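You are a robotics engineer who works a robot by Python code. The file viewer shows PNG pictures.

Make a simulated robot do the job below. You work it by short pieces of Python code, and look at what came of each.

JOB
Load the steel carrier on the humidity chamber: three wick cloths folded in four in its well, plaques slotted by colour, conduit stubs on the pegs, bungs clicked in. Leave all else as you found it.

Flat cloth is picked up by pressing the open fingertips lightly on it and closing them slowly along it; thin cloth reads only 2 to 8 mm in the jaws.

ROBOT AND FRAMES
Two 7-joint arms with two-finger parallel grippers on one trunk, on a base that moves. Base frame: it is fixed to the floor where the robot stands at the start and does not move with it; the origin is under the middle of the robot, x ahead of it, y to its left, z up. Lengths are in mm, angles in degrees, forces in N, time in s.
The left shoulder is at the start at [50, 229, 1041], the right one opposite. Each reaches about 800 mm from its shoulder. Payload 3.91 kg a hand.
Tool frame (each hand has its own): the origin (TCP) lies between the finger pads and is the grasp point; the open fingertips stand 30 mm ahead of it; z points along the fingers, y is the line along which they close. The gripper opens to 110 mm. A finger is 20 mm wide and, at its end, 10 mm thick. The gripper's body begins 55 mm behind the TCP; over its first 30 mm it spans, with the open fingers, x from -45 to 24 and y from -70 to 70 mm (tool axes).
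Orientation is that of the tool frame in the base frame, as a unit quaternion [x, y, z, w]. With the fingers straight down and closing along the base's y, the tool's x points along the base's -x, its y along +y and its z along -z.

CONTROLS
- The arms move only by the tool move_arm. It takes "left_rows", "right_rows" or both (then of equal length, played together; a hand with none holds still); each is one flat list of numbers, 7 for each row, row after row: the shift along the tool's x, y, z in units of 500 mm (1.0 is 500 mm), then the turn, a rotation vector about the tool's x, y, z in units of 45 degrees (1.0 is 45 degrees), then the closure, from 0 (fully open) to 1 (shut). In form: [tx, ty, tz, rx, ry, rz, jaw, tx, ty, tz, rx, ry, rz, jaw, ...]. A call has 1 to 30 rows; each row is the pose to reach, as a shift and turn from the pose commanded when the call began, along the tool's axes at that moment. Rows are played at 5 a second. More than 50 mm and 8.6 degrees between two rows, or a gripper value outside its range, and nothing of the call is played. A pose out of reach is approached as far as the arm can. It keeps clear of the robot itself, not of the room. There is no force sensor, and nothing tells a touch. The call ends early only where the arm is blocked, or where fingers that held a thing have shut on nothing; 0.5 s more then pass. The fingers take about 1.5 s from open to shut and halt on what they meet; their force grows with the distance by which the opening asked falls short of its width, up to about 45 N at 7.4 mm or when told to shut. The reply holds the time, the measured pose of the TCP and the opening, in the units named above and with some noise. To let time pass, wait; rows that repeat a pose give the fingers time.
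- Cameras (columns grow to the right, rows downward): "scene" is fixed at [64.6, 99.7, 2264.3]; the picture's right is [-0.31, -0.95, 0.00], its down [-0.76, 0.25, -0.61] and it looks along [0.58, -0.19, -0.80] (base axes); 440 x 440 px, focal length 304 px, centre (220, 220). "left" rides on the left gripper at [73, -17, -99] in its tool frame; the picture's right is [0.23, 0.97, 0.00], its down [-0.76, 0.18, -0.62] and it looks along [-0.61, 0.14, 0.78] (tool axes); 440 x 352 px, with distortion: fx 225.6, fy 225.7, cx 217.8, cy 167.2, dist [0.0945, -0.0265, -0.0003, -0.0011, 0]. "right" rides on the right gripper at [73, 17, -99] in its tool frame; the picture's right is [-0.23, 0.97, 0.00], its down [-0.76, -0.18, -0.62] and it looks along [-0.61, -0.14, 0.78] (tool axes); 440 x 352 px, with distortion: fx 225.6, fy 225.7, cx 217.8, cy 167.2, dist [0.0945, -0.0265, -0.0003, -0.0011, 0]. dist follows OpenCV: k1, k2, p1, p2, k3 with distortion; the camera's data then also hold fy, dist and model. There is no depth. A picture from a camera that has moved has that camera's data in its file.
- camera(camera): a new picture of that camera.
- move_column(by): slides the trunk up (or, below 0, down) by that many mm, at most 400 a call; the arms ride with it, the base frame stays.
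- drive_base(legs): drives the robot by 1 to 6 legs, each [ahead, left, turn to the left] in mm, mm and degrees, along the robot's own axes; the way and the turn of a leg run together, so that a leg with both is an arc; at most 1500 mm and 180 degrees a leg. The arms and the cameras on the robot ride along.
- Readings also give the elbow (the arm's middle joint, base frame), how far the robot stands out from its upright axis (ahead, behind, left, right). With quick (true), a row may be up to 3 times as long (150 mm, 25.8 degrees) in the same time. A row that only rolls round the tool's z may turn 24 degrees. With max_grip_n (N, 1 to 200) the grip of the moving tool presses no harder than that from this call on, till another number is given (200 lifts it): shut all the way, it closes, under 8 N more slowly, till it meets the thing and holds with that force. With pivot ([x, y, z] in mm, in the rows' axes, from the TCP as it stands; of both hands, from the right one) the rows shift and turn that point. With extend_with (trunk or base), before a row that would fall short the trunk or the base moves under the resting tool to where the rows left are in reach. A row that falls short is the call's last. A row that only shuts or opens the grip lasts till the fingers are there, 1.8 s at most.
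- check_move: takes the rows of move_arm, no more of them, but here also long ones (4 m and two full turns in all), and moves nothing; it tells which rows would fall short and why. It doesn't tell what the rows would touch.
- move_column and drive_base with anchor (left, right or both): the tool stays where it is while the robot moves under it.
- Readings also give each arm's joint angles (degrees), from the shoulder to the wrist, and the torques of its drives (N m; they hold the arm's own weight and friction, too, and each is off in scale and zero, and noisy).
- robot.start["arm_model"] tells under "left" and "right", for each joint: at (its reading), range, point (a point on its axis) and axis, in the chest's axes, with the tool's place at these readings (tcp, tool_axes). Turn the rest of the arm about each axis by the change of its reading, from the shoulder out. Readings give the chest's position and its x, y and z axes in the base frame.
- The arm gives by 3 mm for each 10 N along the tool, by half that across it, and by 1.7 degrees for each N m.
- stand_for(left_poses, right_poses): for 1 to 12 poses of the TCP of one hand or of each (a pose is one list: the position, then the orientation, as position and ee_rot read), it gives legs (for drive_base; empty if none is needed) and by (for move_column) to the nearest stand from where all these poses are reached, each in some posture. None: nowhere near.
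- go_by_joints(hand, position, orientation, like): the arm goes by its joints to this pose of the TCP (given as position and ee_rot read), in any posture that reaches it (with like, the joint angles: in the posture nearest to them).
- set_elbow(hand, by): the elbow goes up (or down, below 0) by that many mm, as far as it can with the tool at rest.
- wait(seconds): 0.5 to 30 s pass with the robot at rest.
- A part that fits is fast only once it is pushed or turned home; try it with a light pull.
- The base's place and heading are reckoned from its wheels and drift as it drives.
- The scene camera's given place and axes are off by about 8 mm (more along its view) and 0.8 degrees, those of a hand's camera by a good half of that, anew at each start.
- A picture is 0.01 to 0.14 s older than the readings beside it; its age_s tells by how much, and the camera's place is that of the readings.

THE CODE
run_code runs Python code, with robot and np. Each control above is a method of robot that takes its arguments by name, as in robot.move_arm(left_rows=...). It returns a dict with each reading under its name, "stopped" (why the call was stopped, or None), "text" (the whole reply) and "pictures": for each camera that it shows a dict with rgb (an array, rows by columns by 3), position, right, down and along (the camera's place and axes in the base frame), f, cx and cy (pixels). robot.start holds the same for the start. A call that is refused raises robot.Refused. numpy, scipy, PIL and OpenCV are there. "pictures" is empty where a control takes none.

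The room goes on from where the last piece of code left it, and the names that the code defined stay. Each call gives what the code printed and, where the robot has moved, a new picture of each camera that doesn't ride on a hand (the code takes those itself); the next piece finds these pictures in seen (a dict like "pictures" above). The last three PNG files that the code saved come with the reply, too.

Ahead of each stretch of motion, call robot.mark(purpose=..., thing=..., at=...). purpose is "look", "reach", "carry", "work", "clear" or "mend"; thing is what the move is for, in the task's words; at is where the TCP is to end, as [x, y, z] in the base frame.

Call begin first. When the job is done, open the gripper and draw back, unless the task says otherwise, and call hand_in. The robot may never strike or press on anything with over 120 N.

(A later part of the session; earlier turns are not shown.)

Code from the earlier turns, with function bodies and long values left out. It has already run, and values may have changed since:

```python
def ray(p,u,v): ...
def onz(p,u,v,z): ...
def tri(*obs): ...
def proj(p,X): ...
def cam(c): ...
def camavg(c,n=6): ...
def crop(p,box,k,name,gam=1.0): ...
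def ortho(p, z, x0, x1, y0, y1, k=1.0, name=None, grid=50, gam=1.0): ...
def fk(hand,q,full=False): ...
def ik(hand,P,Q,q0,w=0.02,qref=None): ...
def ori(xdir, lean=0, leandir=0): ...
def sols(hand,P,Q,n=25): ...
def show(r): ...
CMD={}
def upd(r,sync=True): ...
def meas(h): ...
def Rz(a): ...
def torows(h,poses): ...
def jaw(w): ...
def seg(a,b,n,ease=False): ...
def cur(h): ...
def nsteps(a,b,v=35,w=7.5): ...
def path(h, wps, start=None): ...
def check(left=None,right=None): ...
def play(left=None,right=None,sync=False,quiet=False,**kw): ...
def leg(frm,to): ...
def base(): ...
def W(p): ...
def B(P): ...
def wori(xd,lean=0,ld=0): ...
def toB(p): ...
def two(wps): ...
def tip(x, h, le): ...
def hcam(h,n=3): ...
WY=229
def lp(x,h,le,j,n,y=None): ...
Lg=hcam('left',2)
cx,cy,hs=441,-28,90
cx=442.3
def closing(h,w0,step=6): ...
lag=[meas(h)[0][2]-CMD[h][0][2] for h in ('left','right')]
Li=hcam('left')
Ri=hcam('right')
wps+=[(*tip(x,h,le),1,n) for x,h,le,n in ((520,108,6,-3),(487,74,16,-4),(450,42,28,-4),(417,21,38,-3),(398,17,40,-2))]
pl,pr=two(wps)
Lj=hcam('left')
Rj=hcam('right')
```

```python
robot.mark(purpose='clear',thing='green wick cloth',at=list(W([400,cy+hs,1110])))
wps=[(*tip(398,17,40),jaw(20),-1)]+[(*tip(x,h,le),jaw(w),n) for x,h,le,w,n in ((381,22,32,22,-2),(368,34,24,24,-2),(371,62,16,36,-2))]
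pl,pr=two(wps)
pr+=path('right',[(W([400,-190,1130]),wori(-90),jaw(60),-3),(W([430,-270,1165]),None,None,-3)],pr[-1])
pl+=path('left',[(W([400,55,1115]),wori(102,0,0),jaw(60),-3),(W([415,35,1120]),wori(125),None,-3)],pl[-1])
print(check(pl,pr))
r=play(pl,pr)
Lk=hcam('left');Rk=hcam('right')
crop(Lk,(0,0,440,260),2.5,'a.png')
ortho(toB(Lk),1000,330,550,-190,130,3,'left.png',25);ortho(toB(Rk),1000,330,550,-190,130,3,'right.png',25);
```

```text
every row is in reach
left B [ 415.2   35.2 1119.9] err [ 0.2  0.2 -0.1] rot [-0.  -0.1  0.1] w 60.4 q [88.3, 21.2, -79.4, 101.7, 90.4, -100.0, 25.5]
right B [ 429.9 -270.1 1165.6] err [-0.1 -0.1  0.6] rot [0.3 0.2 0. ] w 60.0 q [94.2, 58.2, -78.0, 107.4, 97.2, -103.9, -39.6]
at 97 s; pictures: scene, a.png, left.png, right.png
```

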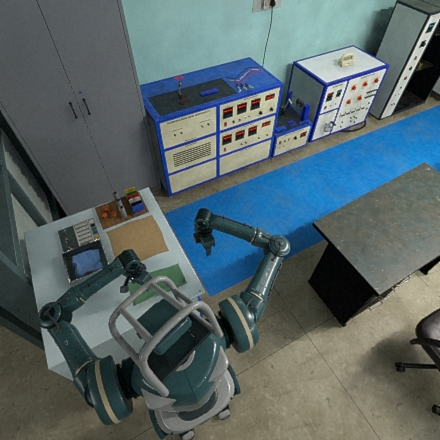

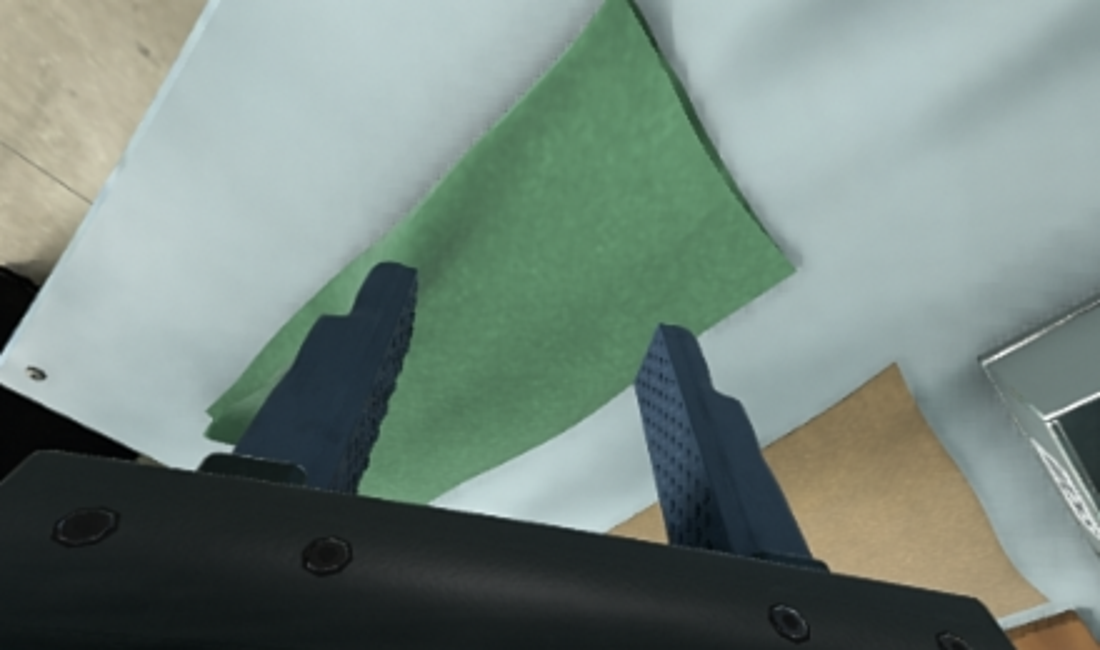

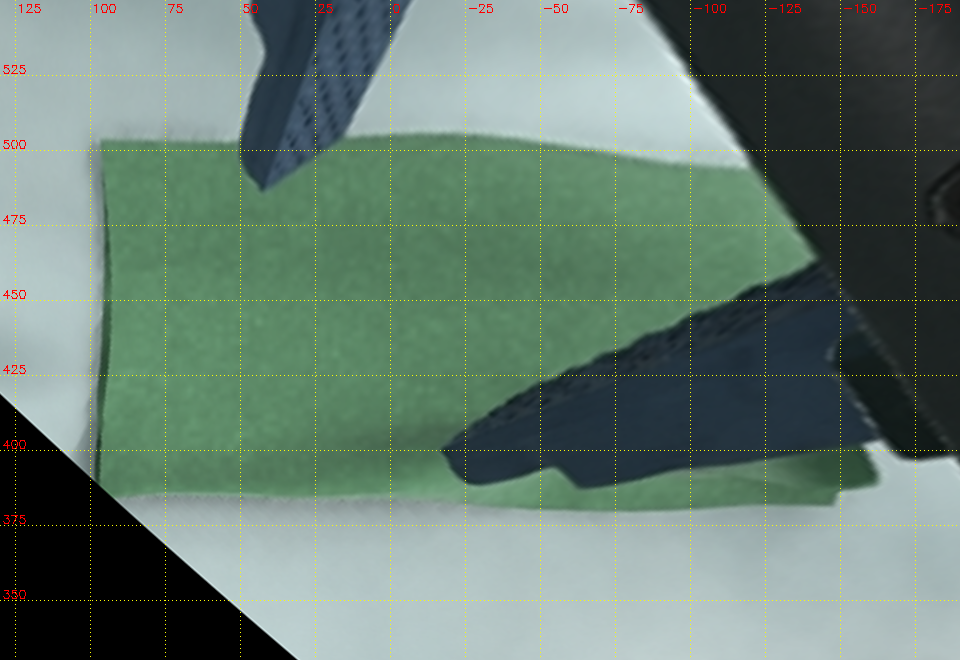

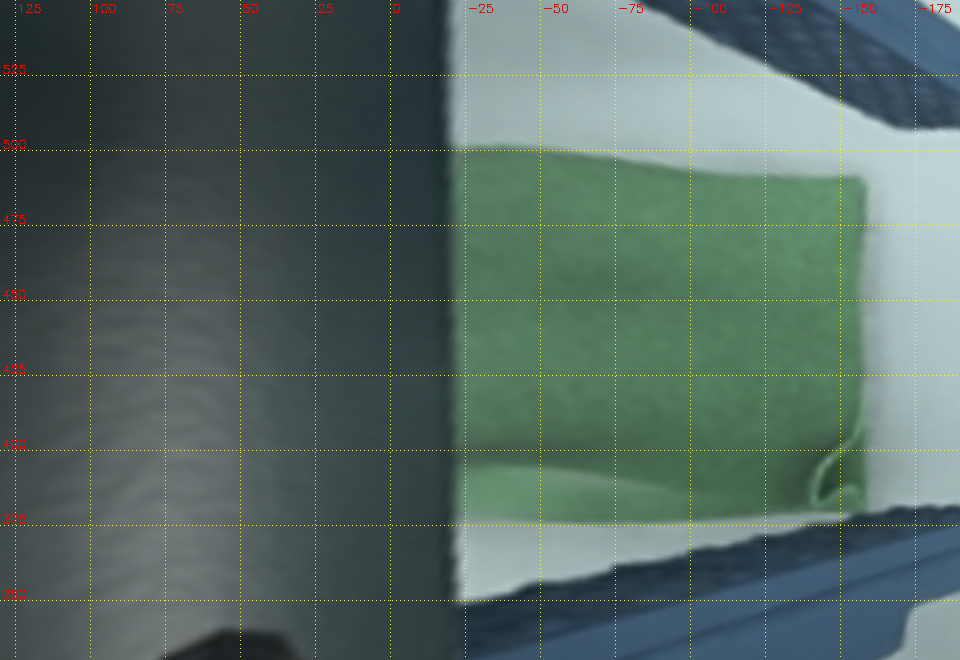

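```python
px,py=444,-28.5
robot.mark(purpose='reach',thing='green wick cloth',at=list(W([px,py,1028])))
pl=path('left',[(W([px,py+3,1065]),wori(172),None,-7),(W([px,py,1036]),wori(180),None,-2),(W([px,py,1027]),None,None,-2)])
r=play(pl)
Ll=hcam('left')
crop(Ll,(0,0,440,260),2.5,'left.png');ortho(toB(Ll),1000,350,550,-190,130,3,'a.png',25);
```

```text
left B [ 444.1  -29.  1028.9] err [ 0.1 -0.5  1.9] rot [ 0.2 -0.1  0.3] w 60.4 q [80.5, 9.0, -86.5, 86.0, 80.4, -91.5, 76.9]
at 100 s; pictures: scene, left.png, a.png
```

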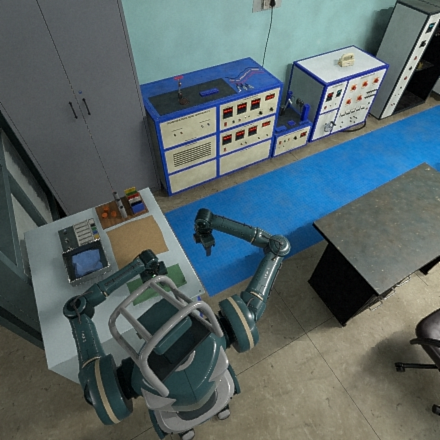

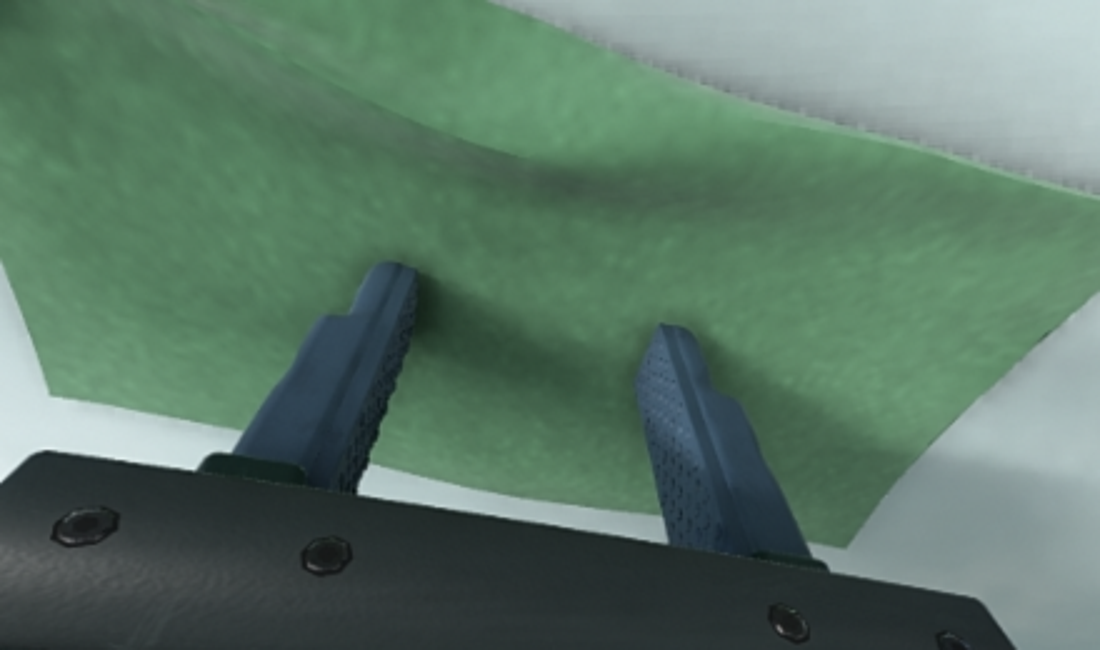

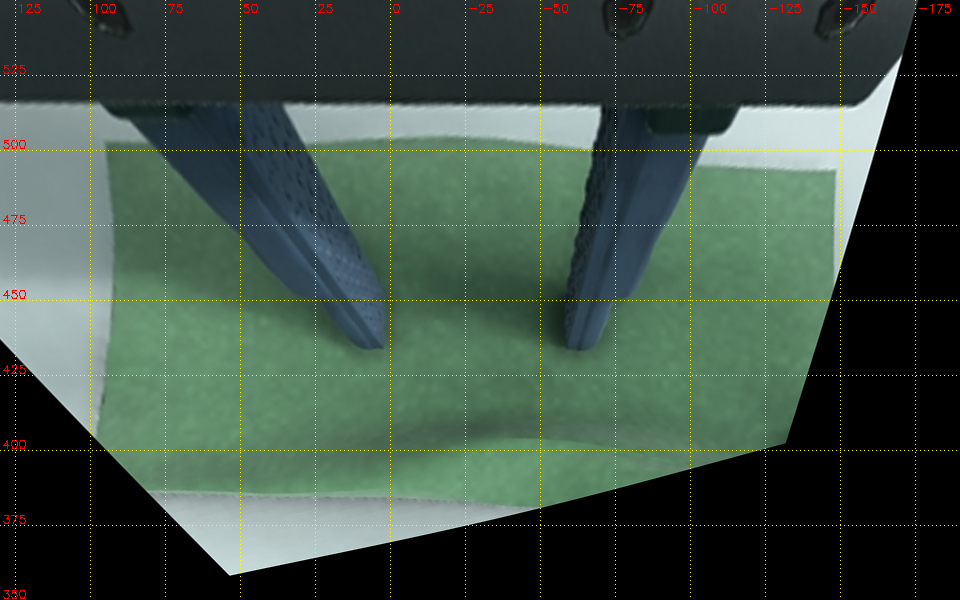

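```python
robot.mark(purpose='work',thing='green wick cloth',at=list(W([px,py,1028])))
r=play(closing('left',60))
Lm=hcam('left')
crop(Lm,(0,0,440,260),2.5,'left.png');ortho(toB(Lm),1000,350,550,-190,130,3,'a.png',25);
```

```text
left B [ 444.1  -29.4 1029.8] err [ 0.1 -0.9  2.8] rot [-0.2 -0.  -0. ] w 7.3 q [80.5, 9.1, -86.3, 86.0, 80.5, -91.4, 76.4]
at 108 s; pictures: scene, left.png, a.png
```

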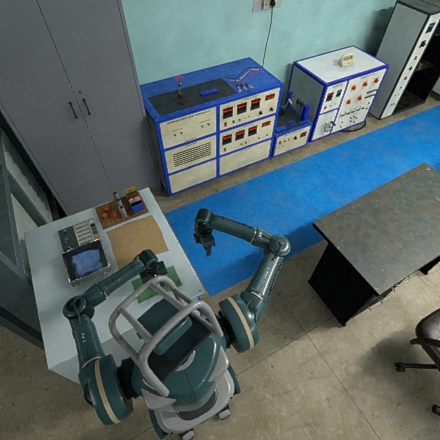

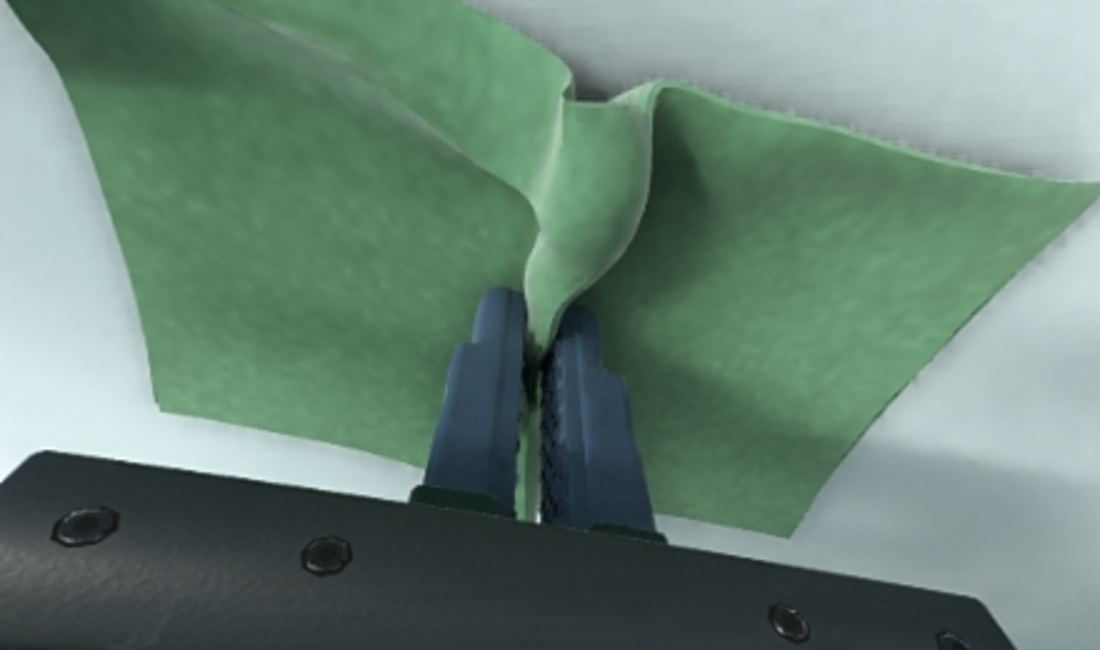

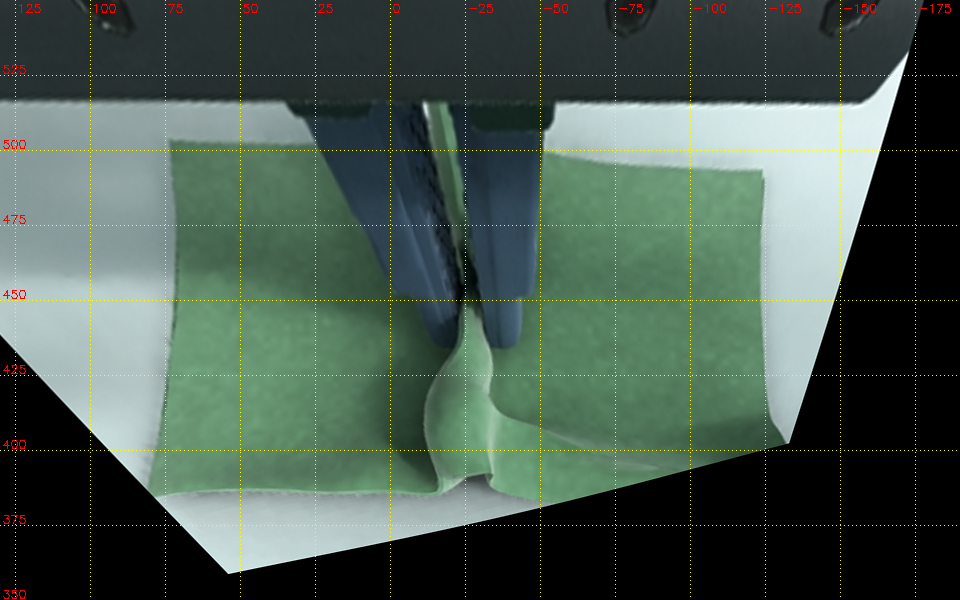

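```python
robot.mark(purpose='carry',thing='green wick cloth',at=list(W([636,WY,1062])))
pl=path('left',[(W([px,py,1050]),None,None,-2),(W([px,py,1130]),None,None,-4),(W([465,30,1178]),wori(152,3,0),None,-5),(W([520,150,1198]),wori(110,14,0),None,-6),lp(600,178,25,1,-4,WY)])
print(check(pl))
r=play(pl)
Ln=hcam('left',1)
crop(Ln,(0,0,440,260),2.5,'left.png')
crop(camavg('scene',3),(20,190,180,350),6,'a.png')
```

```text
every row is in reach
left B [ 587.4  229.6 1202.2] err [0.1 0.6 0. ] rot [ 0.2 -0.1  0.3] w 3.7 q [95.8, 42.1, -78.7, 87.1, 75.7, -87.8, -45.9]
at 115 s; pictures: scene, left.png, a.png
```

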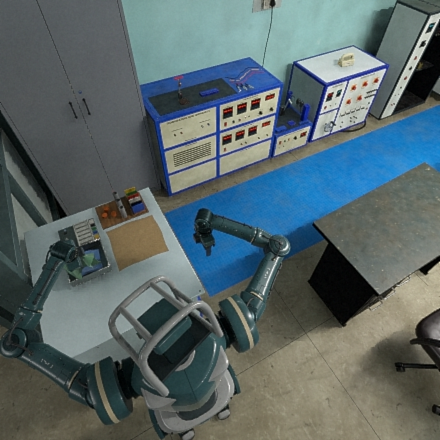

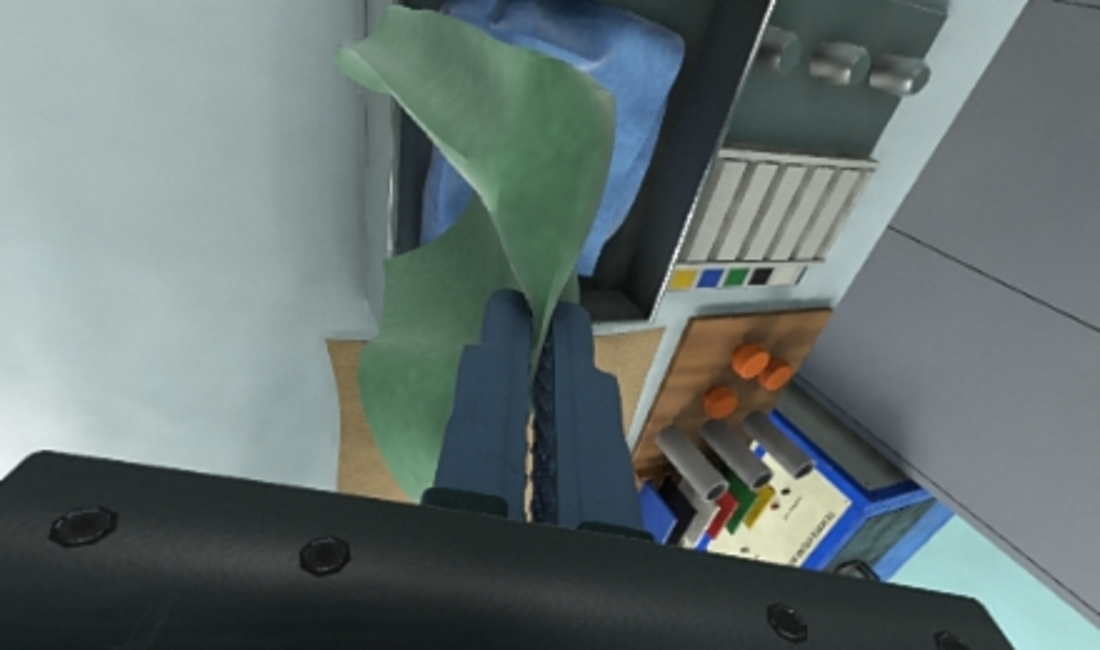

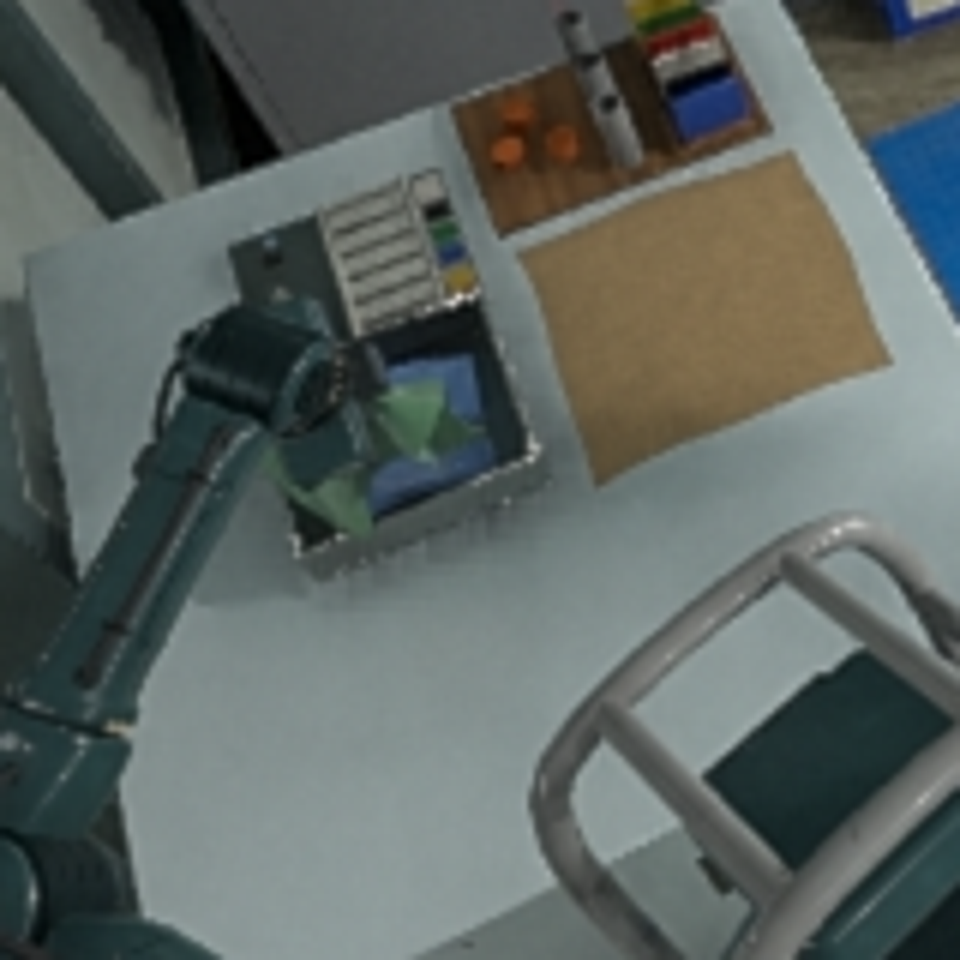

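```python
for a,b in (((767,68),(686,42)),((645,318),(593,276))):
    X,e=tri((Lg,a[0]/2.5,a[1]/2.5),(Ln,b[0]/2.5,b[1]/2.5));print(B(X),e)
pl=path('left',[lp(700,172,42,1,-4),lp(742,145,50,1,-3),lp(745,116,52,1,-2),lp(710,90,48,1,-3),lp(680,68,42,1,-3)])
print(check(pl))
r=play(pl)
Lo=hcam('left',1)
crop(Lo,(0,0,440,260),2.5,'left.png')
crop(camavg('scene',3),(50,210,140,300),10,'a.png',0.8)
```

```text
[ 689.8  289.  1081.9] [0.2, 0.2]
[ 731.7  162.1 1011.6] [0.3, 0.3]
every row is in reach
left B [ 659.4  229.6 1086.8] err [-0.5  0.6 -0.5] rot [-0.  -0.3  0.2] w 3.7 q [81.1, 40.6, -83.1, 83.2, 51.8, -60.4, -39.2]
at 118 s; pictures: scene, left.png, a.png
```

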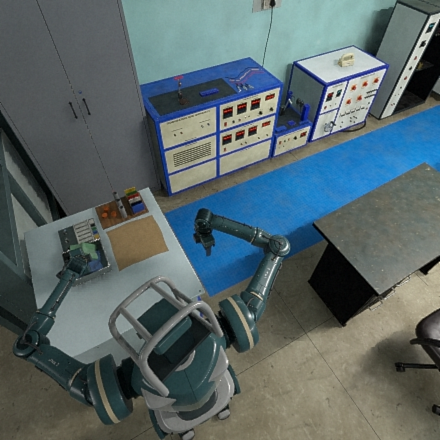

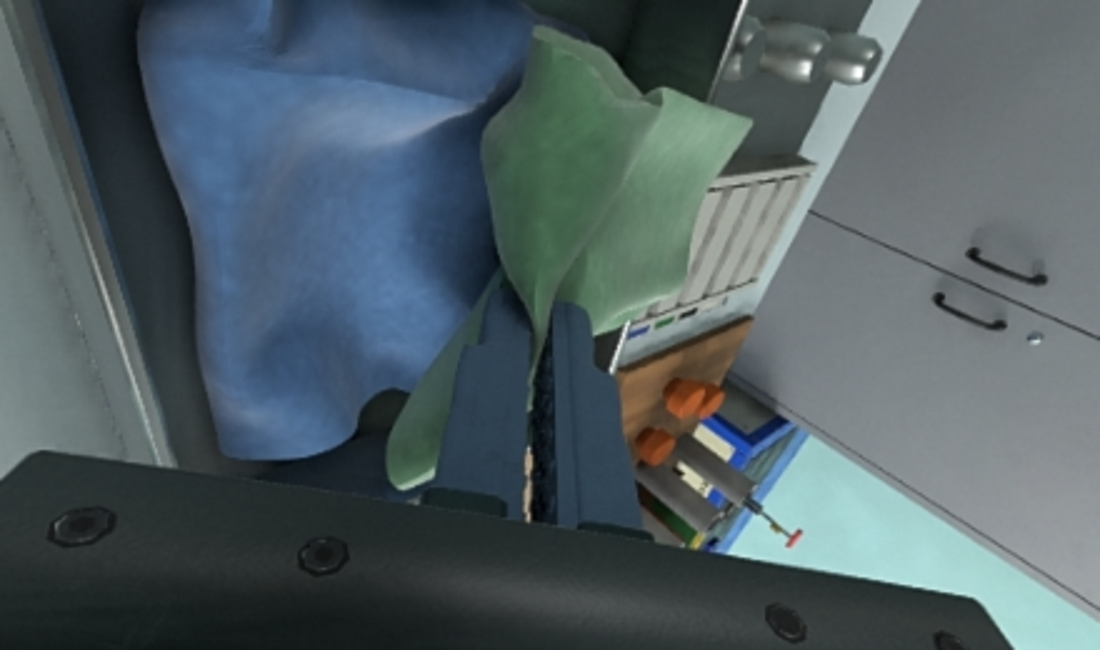

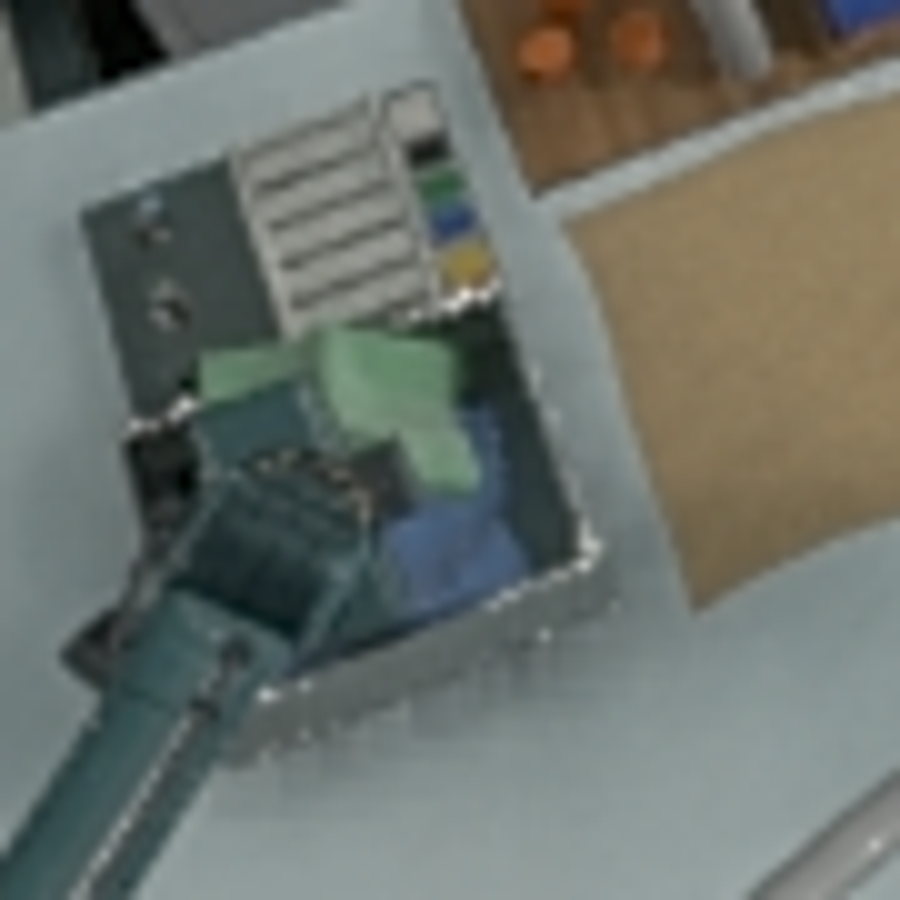

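```python
pl=path('left',[lp(658,50,36,1,-2),lp(643,38,31,1,-2)])
r=play(pl)
Lp=hcam('left',1)
crop(Lp,(0,0,440,260),2.5,'left.png')
crop(camavg('scene',3),(50,210,140,300),10,'a.png',0.8)
```

```text
left B [ 627.5  229.1 1061. ] err [-0.1  0.1  0.3] rot [ 0.1 -0.1  0.1] w 3.7 q [80.7, 40.8, -83.2, 83.8, 60.6, -67.7, -42.9]
at 120 s; pictures: scene, left.png, a.png
```

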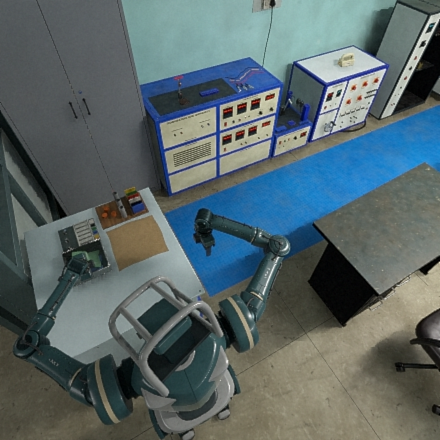

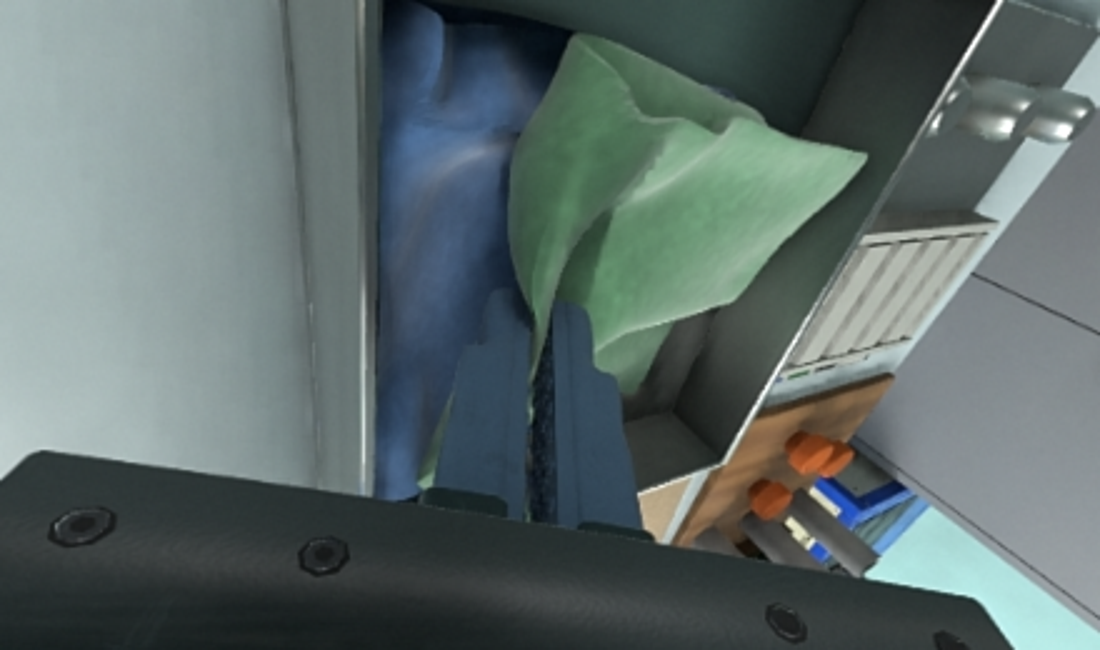

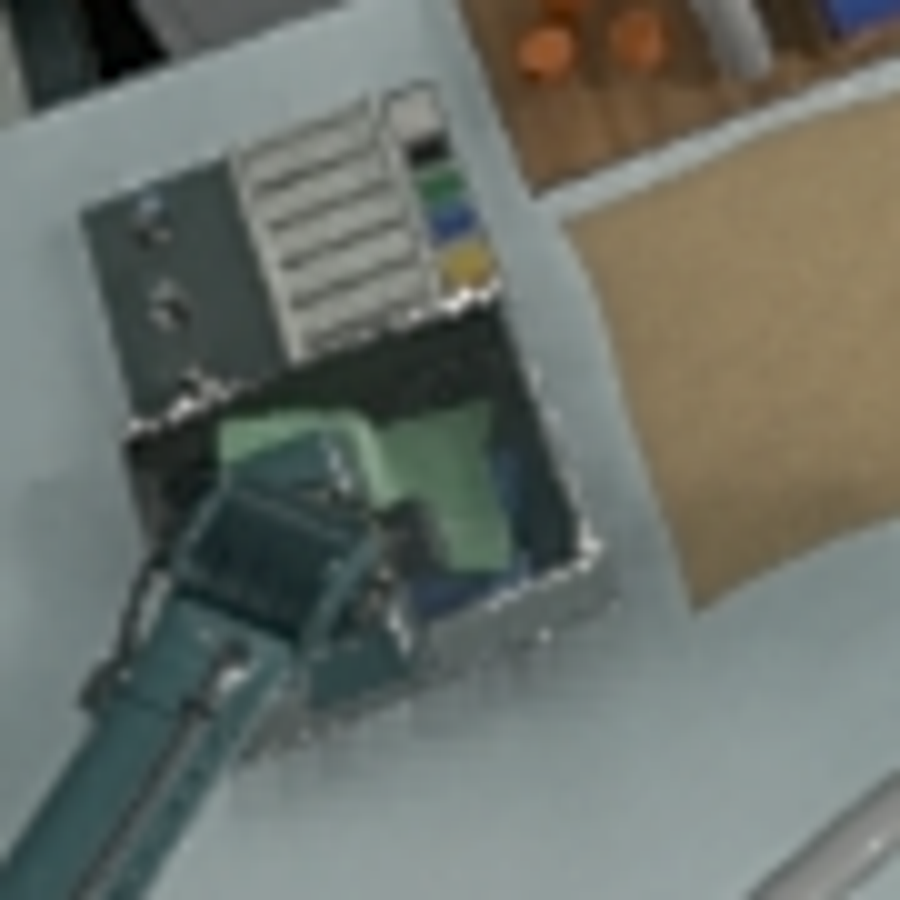

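```python
pl=path('left',[lp(642,32,31,1,-1)])
r=play(pl,quiet=True)
robot.mark(purpose='clear',thing='green wick cloth',at=list(W([580,WY,1170])))
pl=path('left',[lp(642,32,31,jaw(22),-1),lp(632,44,29,jaw(24),-2),lp(621,68,26,jaw(26),-2),lp(612,105,22,jaw(40),-2),lp(605,150,18,jaw(60),-2,WY+15)])
r=play(pl)
Lq=hcam('left',2)
crop(Lq,(0,0,440,260),2.5,'left.png')
crop(camavg('scene',3),(50,210,140,300),10,'a.png',0.8)
ortho(toB(Lq),1025,560,800,110,350,4,'b.png',25,0.8);
```

```text
left B [ 595.4  243.7 1176. ] err [-0.3 -0.3  0.5] rot [ 0. -0. -0.] w 59.7 q [93.3, 40.0, -78.0, 79.3, 78.5, -90.2, -51.9]
at 123 s; pictures: scene, left.png, a.png, b.png
```

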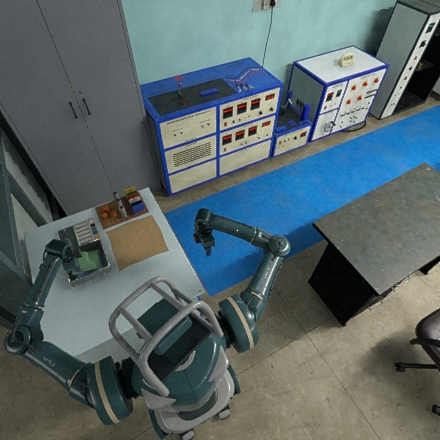

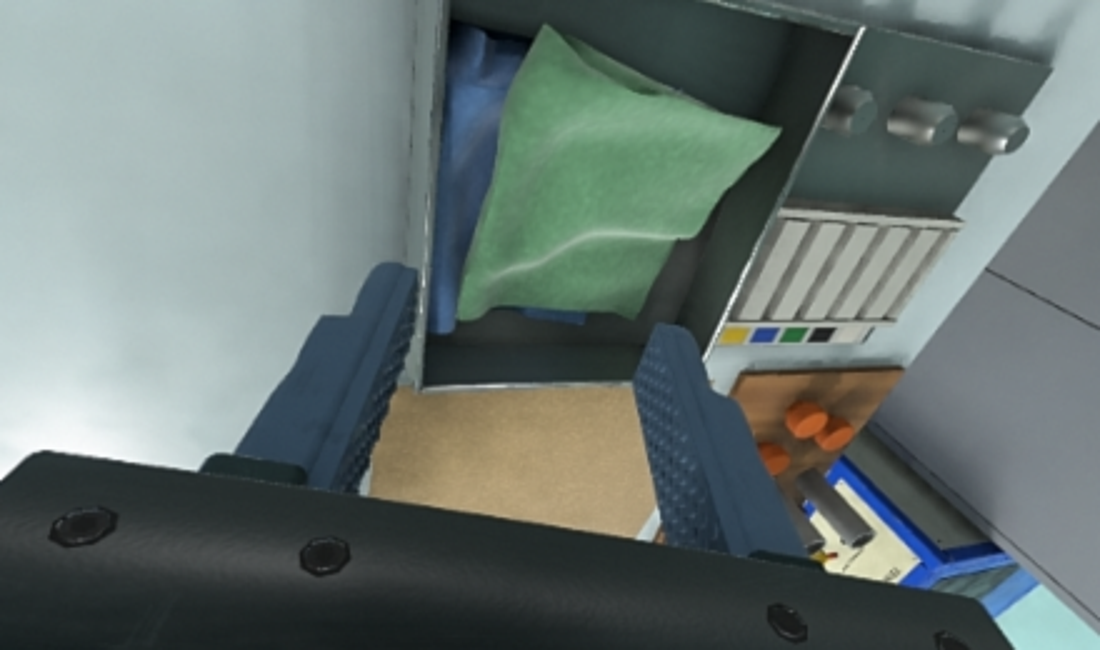

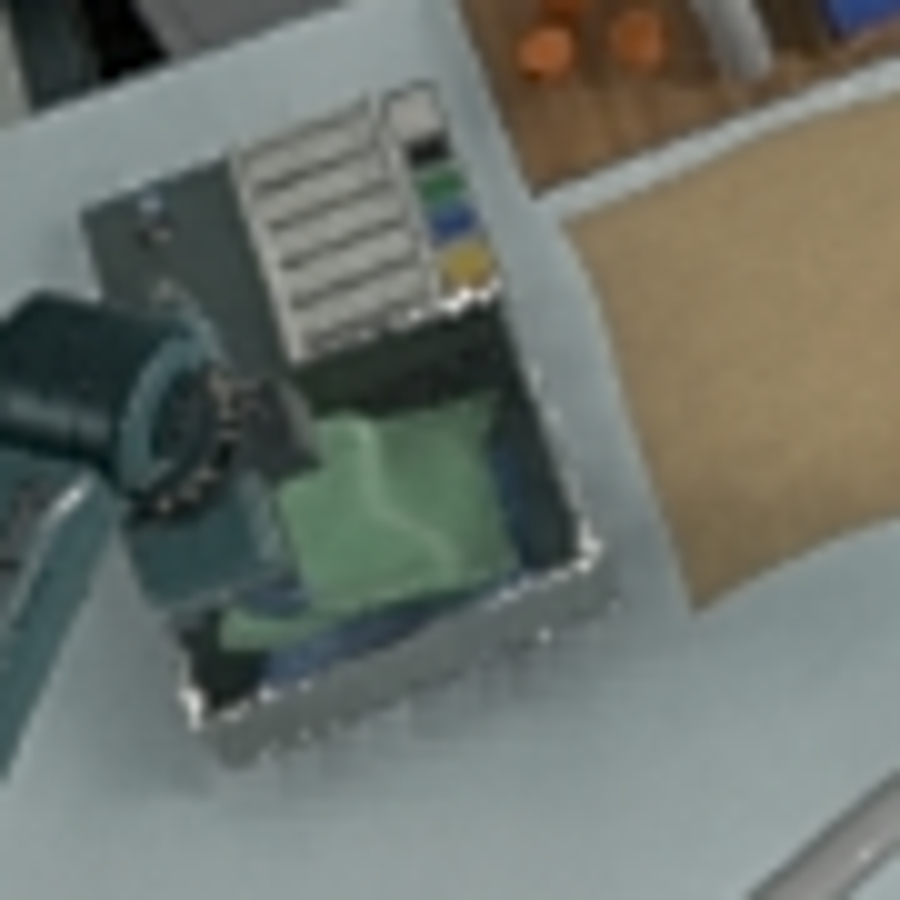

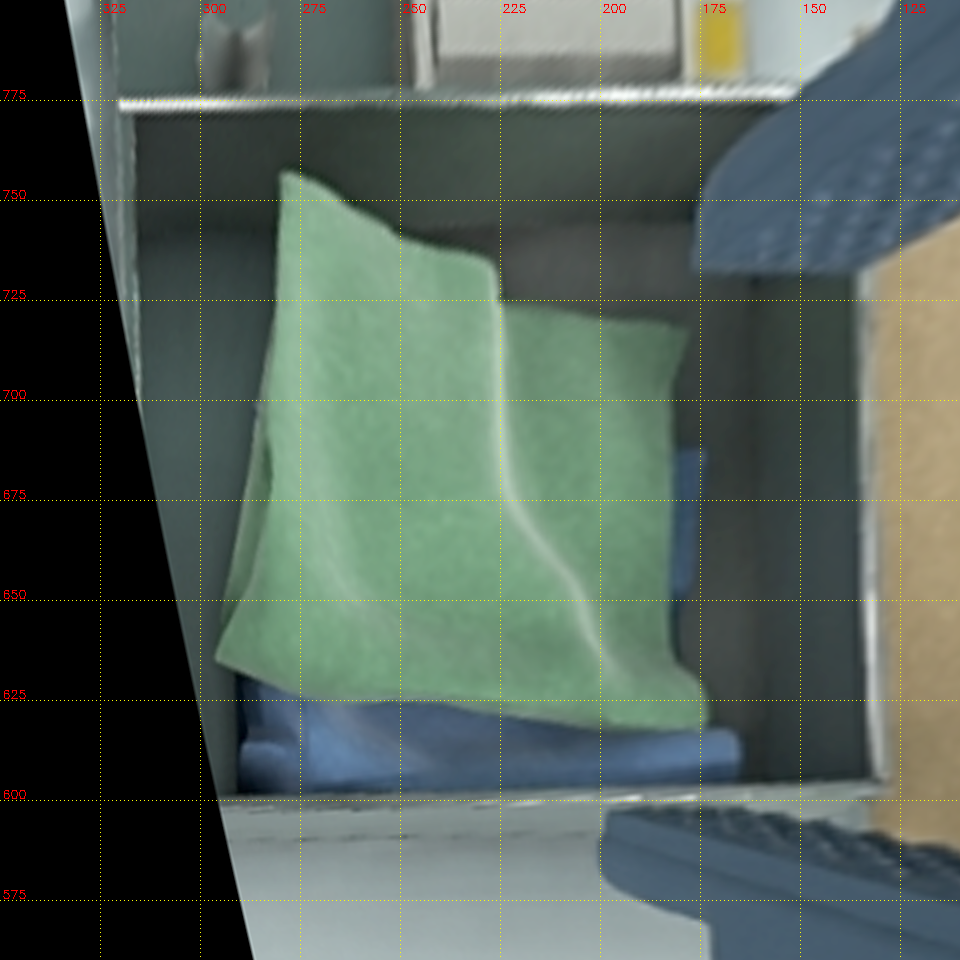

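```python
robot.mark(purpose='work',thing='green wick cloth',at=list(W([680,225,1050])))
pl=path('left',[lp(690,95,24,1,-5,222)])
r=play(pl)
Lr=hcam('left',2)
crop(Lr,(80,0,400,200),3.5,'left.png',0.8)
crop(Lq,(80,0,400,200),3.5,'a.png',0.8)
```

```text
left B [ 677.8  221.9 1119. ] err [-0.  -0.1 -0.4] rot [-0.2  0.1 -0. ] w 0.0 q [88.5, 27.8, -80.8, 58.7, 72.3, -75.9, -58.7]
at 125 s; pictures: scene, left.png, a.png
```

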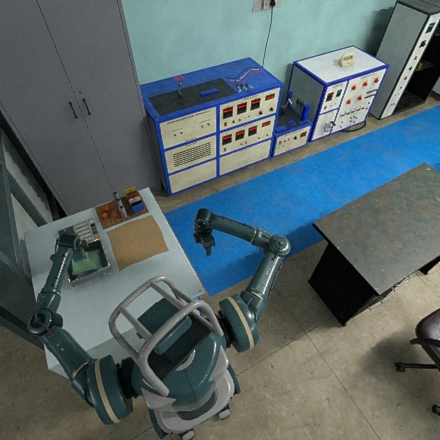

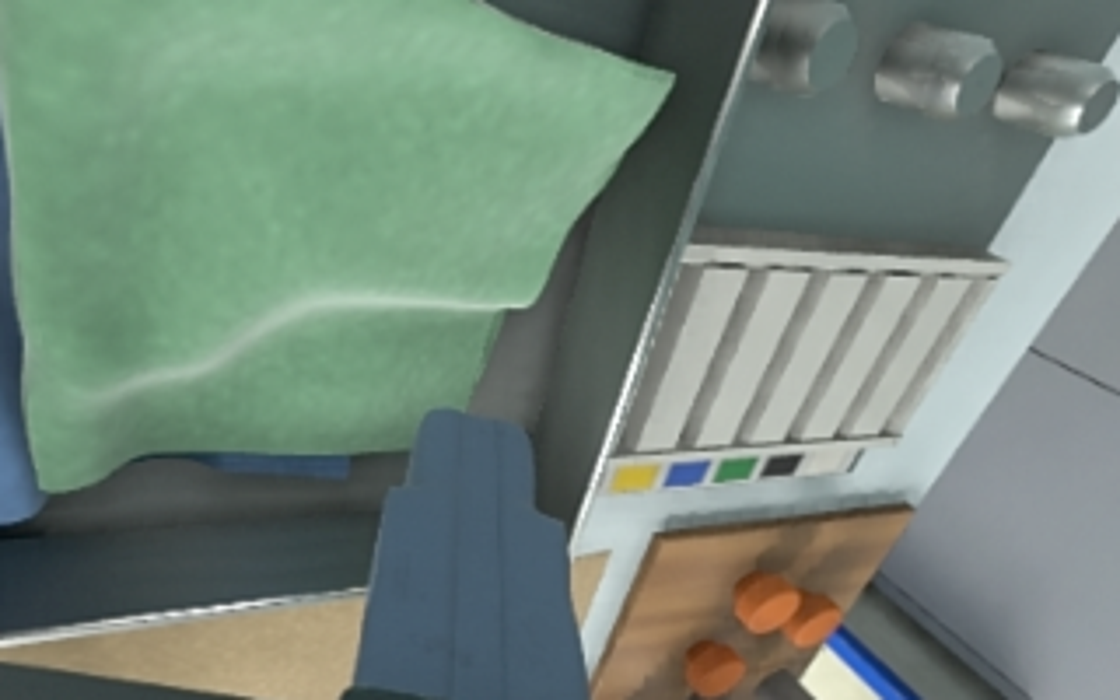

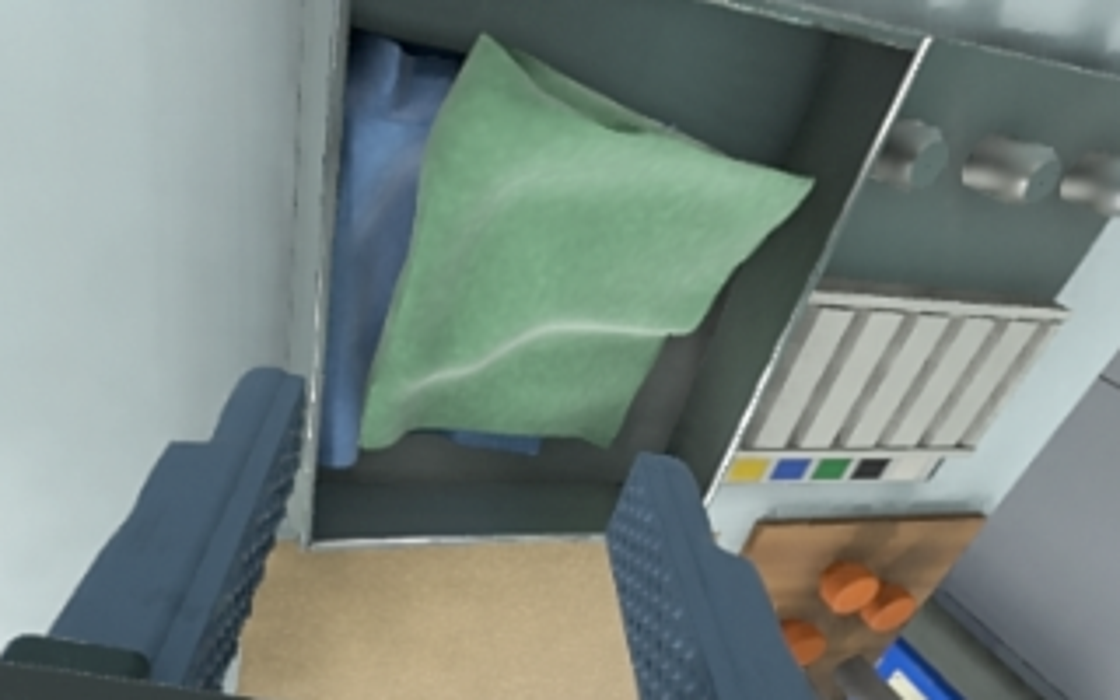

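```python
def t2(n,pa,a,pb,b,k=3.5,o=(80,0)):
    X,e=tri((pa,o[0]+a[0]/k,o[1]+a[1]/k),(pb,o[0]+b[0]/k,o[1]+b[1]/k));print(n,B(X),e);return X
for n,a,b in (('FL corner',(815,179),(676,73)),('ridge end',(695,331),(533,303)),('ridge mid',(550,328),(315,302)),('NR',(362,446),(42,490)),('blue corner',(539,454),(348,477)),
 ('peg1 top',(931,158),(832,48)),('peg2 top',(1043,180),(980,84)),('slot far L',(1070,311),(1010,262)),('slot far R',(975,450),(897,440)),('tag y',(749,468),(634,477)),('tag g',(830,467),(736,468)),('tray corner',(755,520),(653,533)),('bung',(852,590),(770,605)),('rim FR',(706,503),(572,556))):
    t2(n,Lq,a,Lr,b)
```

```text
FL corner [ 757.2  279.6 1025.4] [0.0, 0.0]
ridge end [ 738.1  225.7 1022.7] [0.2, 0.2]
ridge mid [ 680.6  220.9 1021.1] [0.1, 0.1]
NR [ 620.1  172.3 1023.9] [0.4, 0.4]
blue corner [ 700.   162.1 1006.4] [0.2, 0.2]
peg1 top [ 805.2  290.6 1019. ] [0.2, 0.2]
peg2 top [ 859.2  291.  1020.6] [0.3, 0.3]
slot far L [ 910.1  249.7 1026. ] [0.1, 0.1]
slot far R [ 914.4  183.1 1024.9] [0.8, 0.8]
tag y [ 806.2  161.4 1010.8] [0.4, 0.4]
tag g [ 857.6  161.  1007. ] [0.7, 0.7]
tray corner [850.8 115.4 987.7] [0.6, 0.6]
bung [ 918.6   84.7 1012. ] [0.3, 0.3]
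rim FR [ 732.6  185.4 1076.9] [2.3, 2.3]
at 125 s; pictures: none, as the robot has not moved
```

```python
pl=path('left',[lp(700,45,24,1,-2,222),lp(700,17,24,1,-3,220)])
r=play(pl)
Ls=hcam('left',1)
robot.mark(purpose='clear',thing='green wick cloth',at=list(W([560,215,1180])))
pl=path('left',[lp(698,50,24,1,-2,220),lp(660,125,22,jaw(30),-3,230),lp(620,155,18,jaw(60),-2,235)])
r=play(pl)
Lt=hcam('left',2)
crop(Ls,(0,0,440,260),2.5,'a.png');crop(Lt,(0,0,440,260),2.5,'left.png')
ortho(toB(Lt),1025,560,800,110,350,4,'b.png',25,0.8);
```

```text
left B [ 687.8  219.9 1041.8] err [-0.  -0.1  0.4] rot [-0.1  0.  -0. ] w 0.0 q [81.1, 25.2, -81.4, 53.5, 68.9, -68.0, -59.8]
left B [ 609.8  235.3 1180.8] err [-0.9  0.3  0.3] rot [ 0.1 -0.1  0.1] w 59.7 q [94.1, 36.6, -78.3, 74.4, 78.3, -90.2, -53.4]
at 128 s; pictures: scene, a.png, left.png, b.png
```

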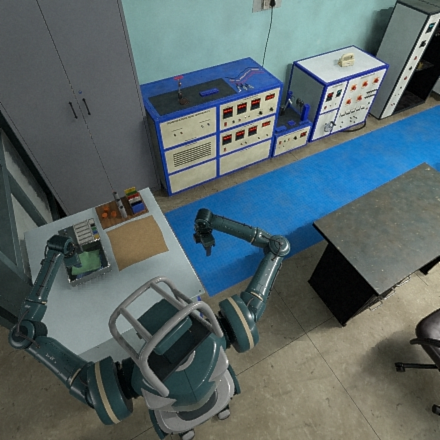

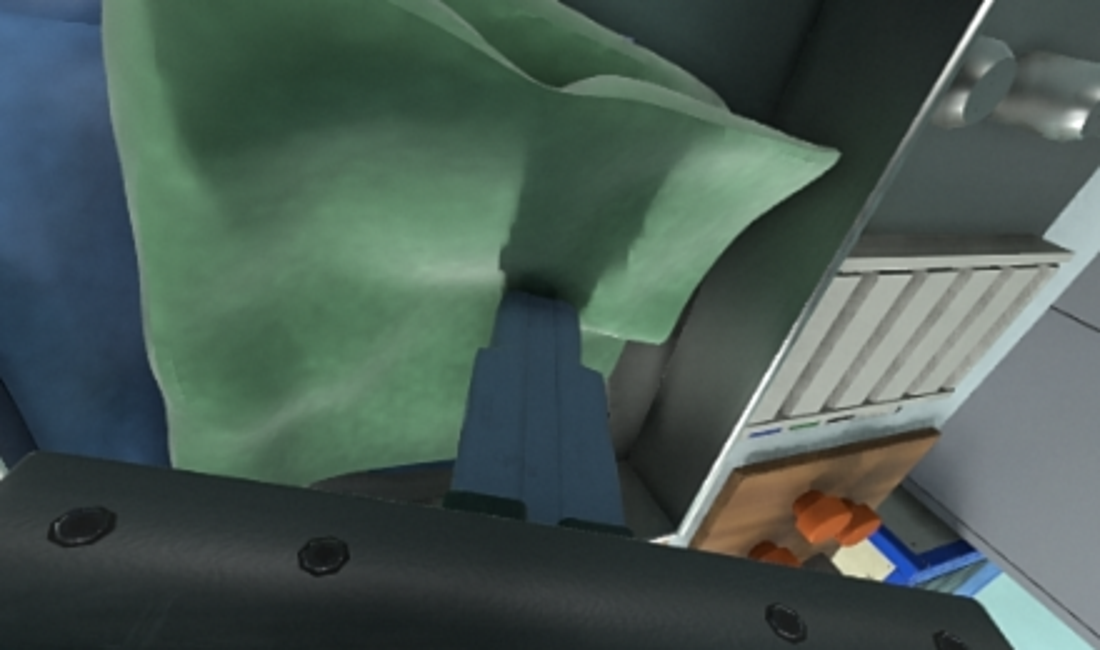

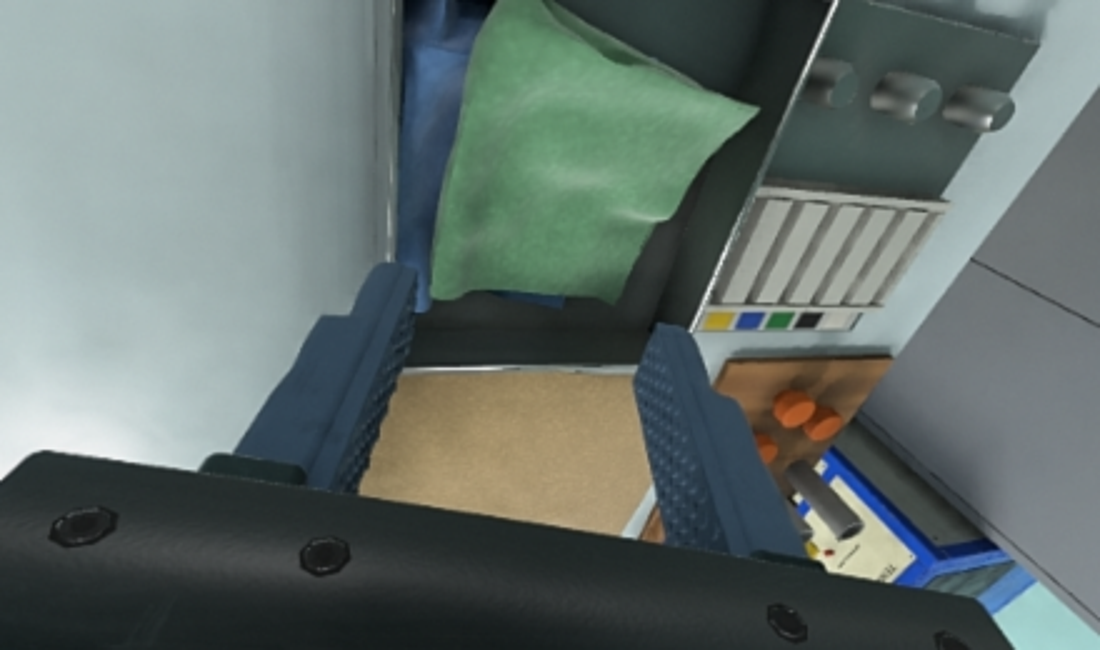

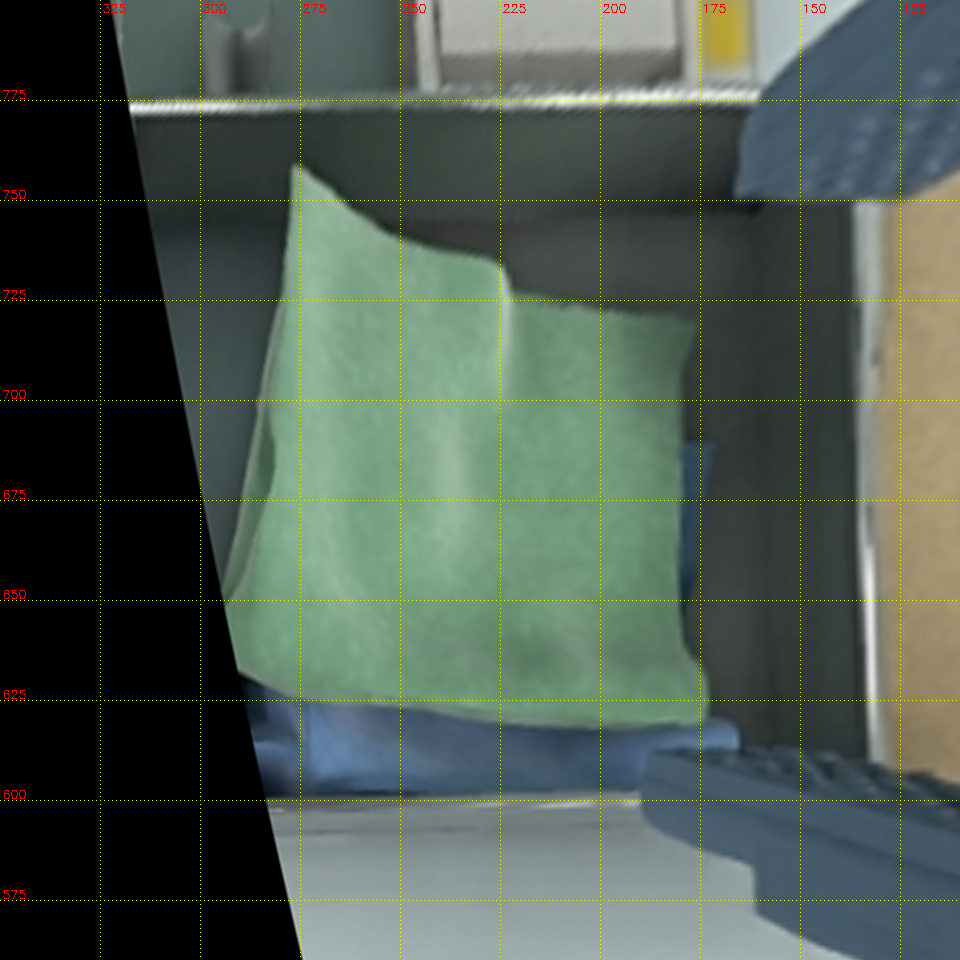

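```python
cy,hs=-15,90
robot.mark(purpose='reach',thing='brown wick cloth',at=list(W([598,cy+hs,1028])))
x,z,le=tip(603,14,8)
pl=path('left',[(W([600,130,1150]),wori(90,12,0),jaw(30),-3),(W([x,cy+hs+5,1085]),wori(90,8,0),jaw(12),-3),(W([x,cy+hs,z]),None,None,-2)])
pr=seg(cur('right'),(W([x,cy-hs,z]),wori(-90,8,0),jaw(12)),8,True)
print(check(pl,pr))
r=play(pl,pr)
x,z,le=tip(603,1.5,8)
pl,pr=two([(x,z,le,None,-2)])
r=play(pl,pr)
Lu=hcam('left');Ru=hcam('right')
crop(Lu,(0,0,440,260),2.5,'left.png');crop(Ru,(0,0,440,260),2.5,'right.png')
```

```text
every row is in reach
left B [ 599.    75.5 1040.6] err [ 0.1  0.5 -0.1] rot [-0.1  0.1  0.1] w 11.9 q [83.0, 13.5, -84.1, 61.0, 76.2, -85.0, -42.6]
right B [ 598.7 -104.7 1041.4] err [-0.2  0.3  0.7] rot [-0.1  0.  -0. ] w 11.9 q [84.1, 18.0, -86.0, 64.1, 78.2, -84.1, -43.7]
left B [ 598.6   75.5 1029. ] err [-0.3  0.5  0.8] rot [-0.2 -0.1  0.1] w 11.9 q [81.9, 13.4, -84.3, 60.7, 75.6, -83.9, -42.6]
right B [ 598.9 -104.8 1030.8] err [0.1 0.2 2.6] rot [-0.1 -0.1 -0. ] w 11.7 q [83.0, 17.9, -86.2, 63.8, 77.4, -82.9, -43.8]
at 131 s; pictures: scene, left.png, right.png
```

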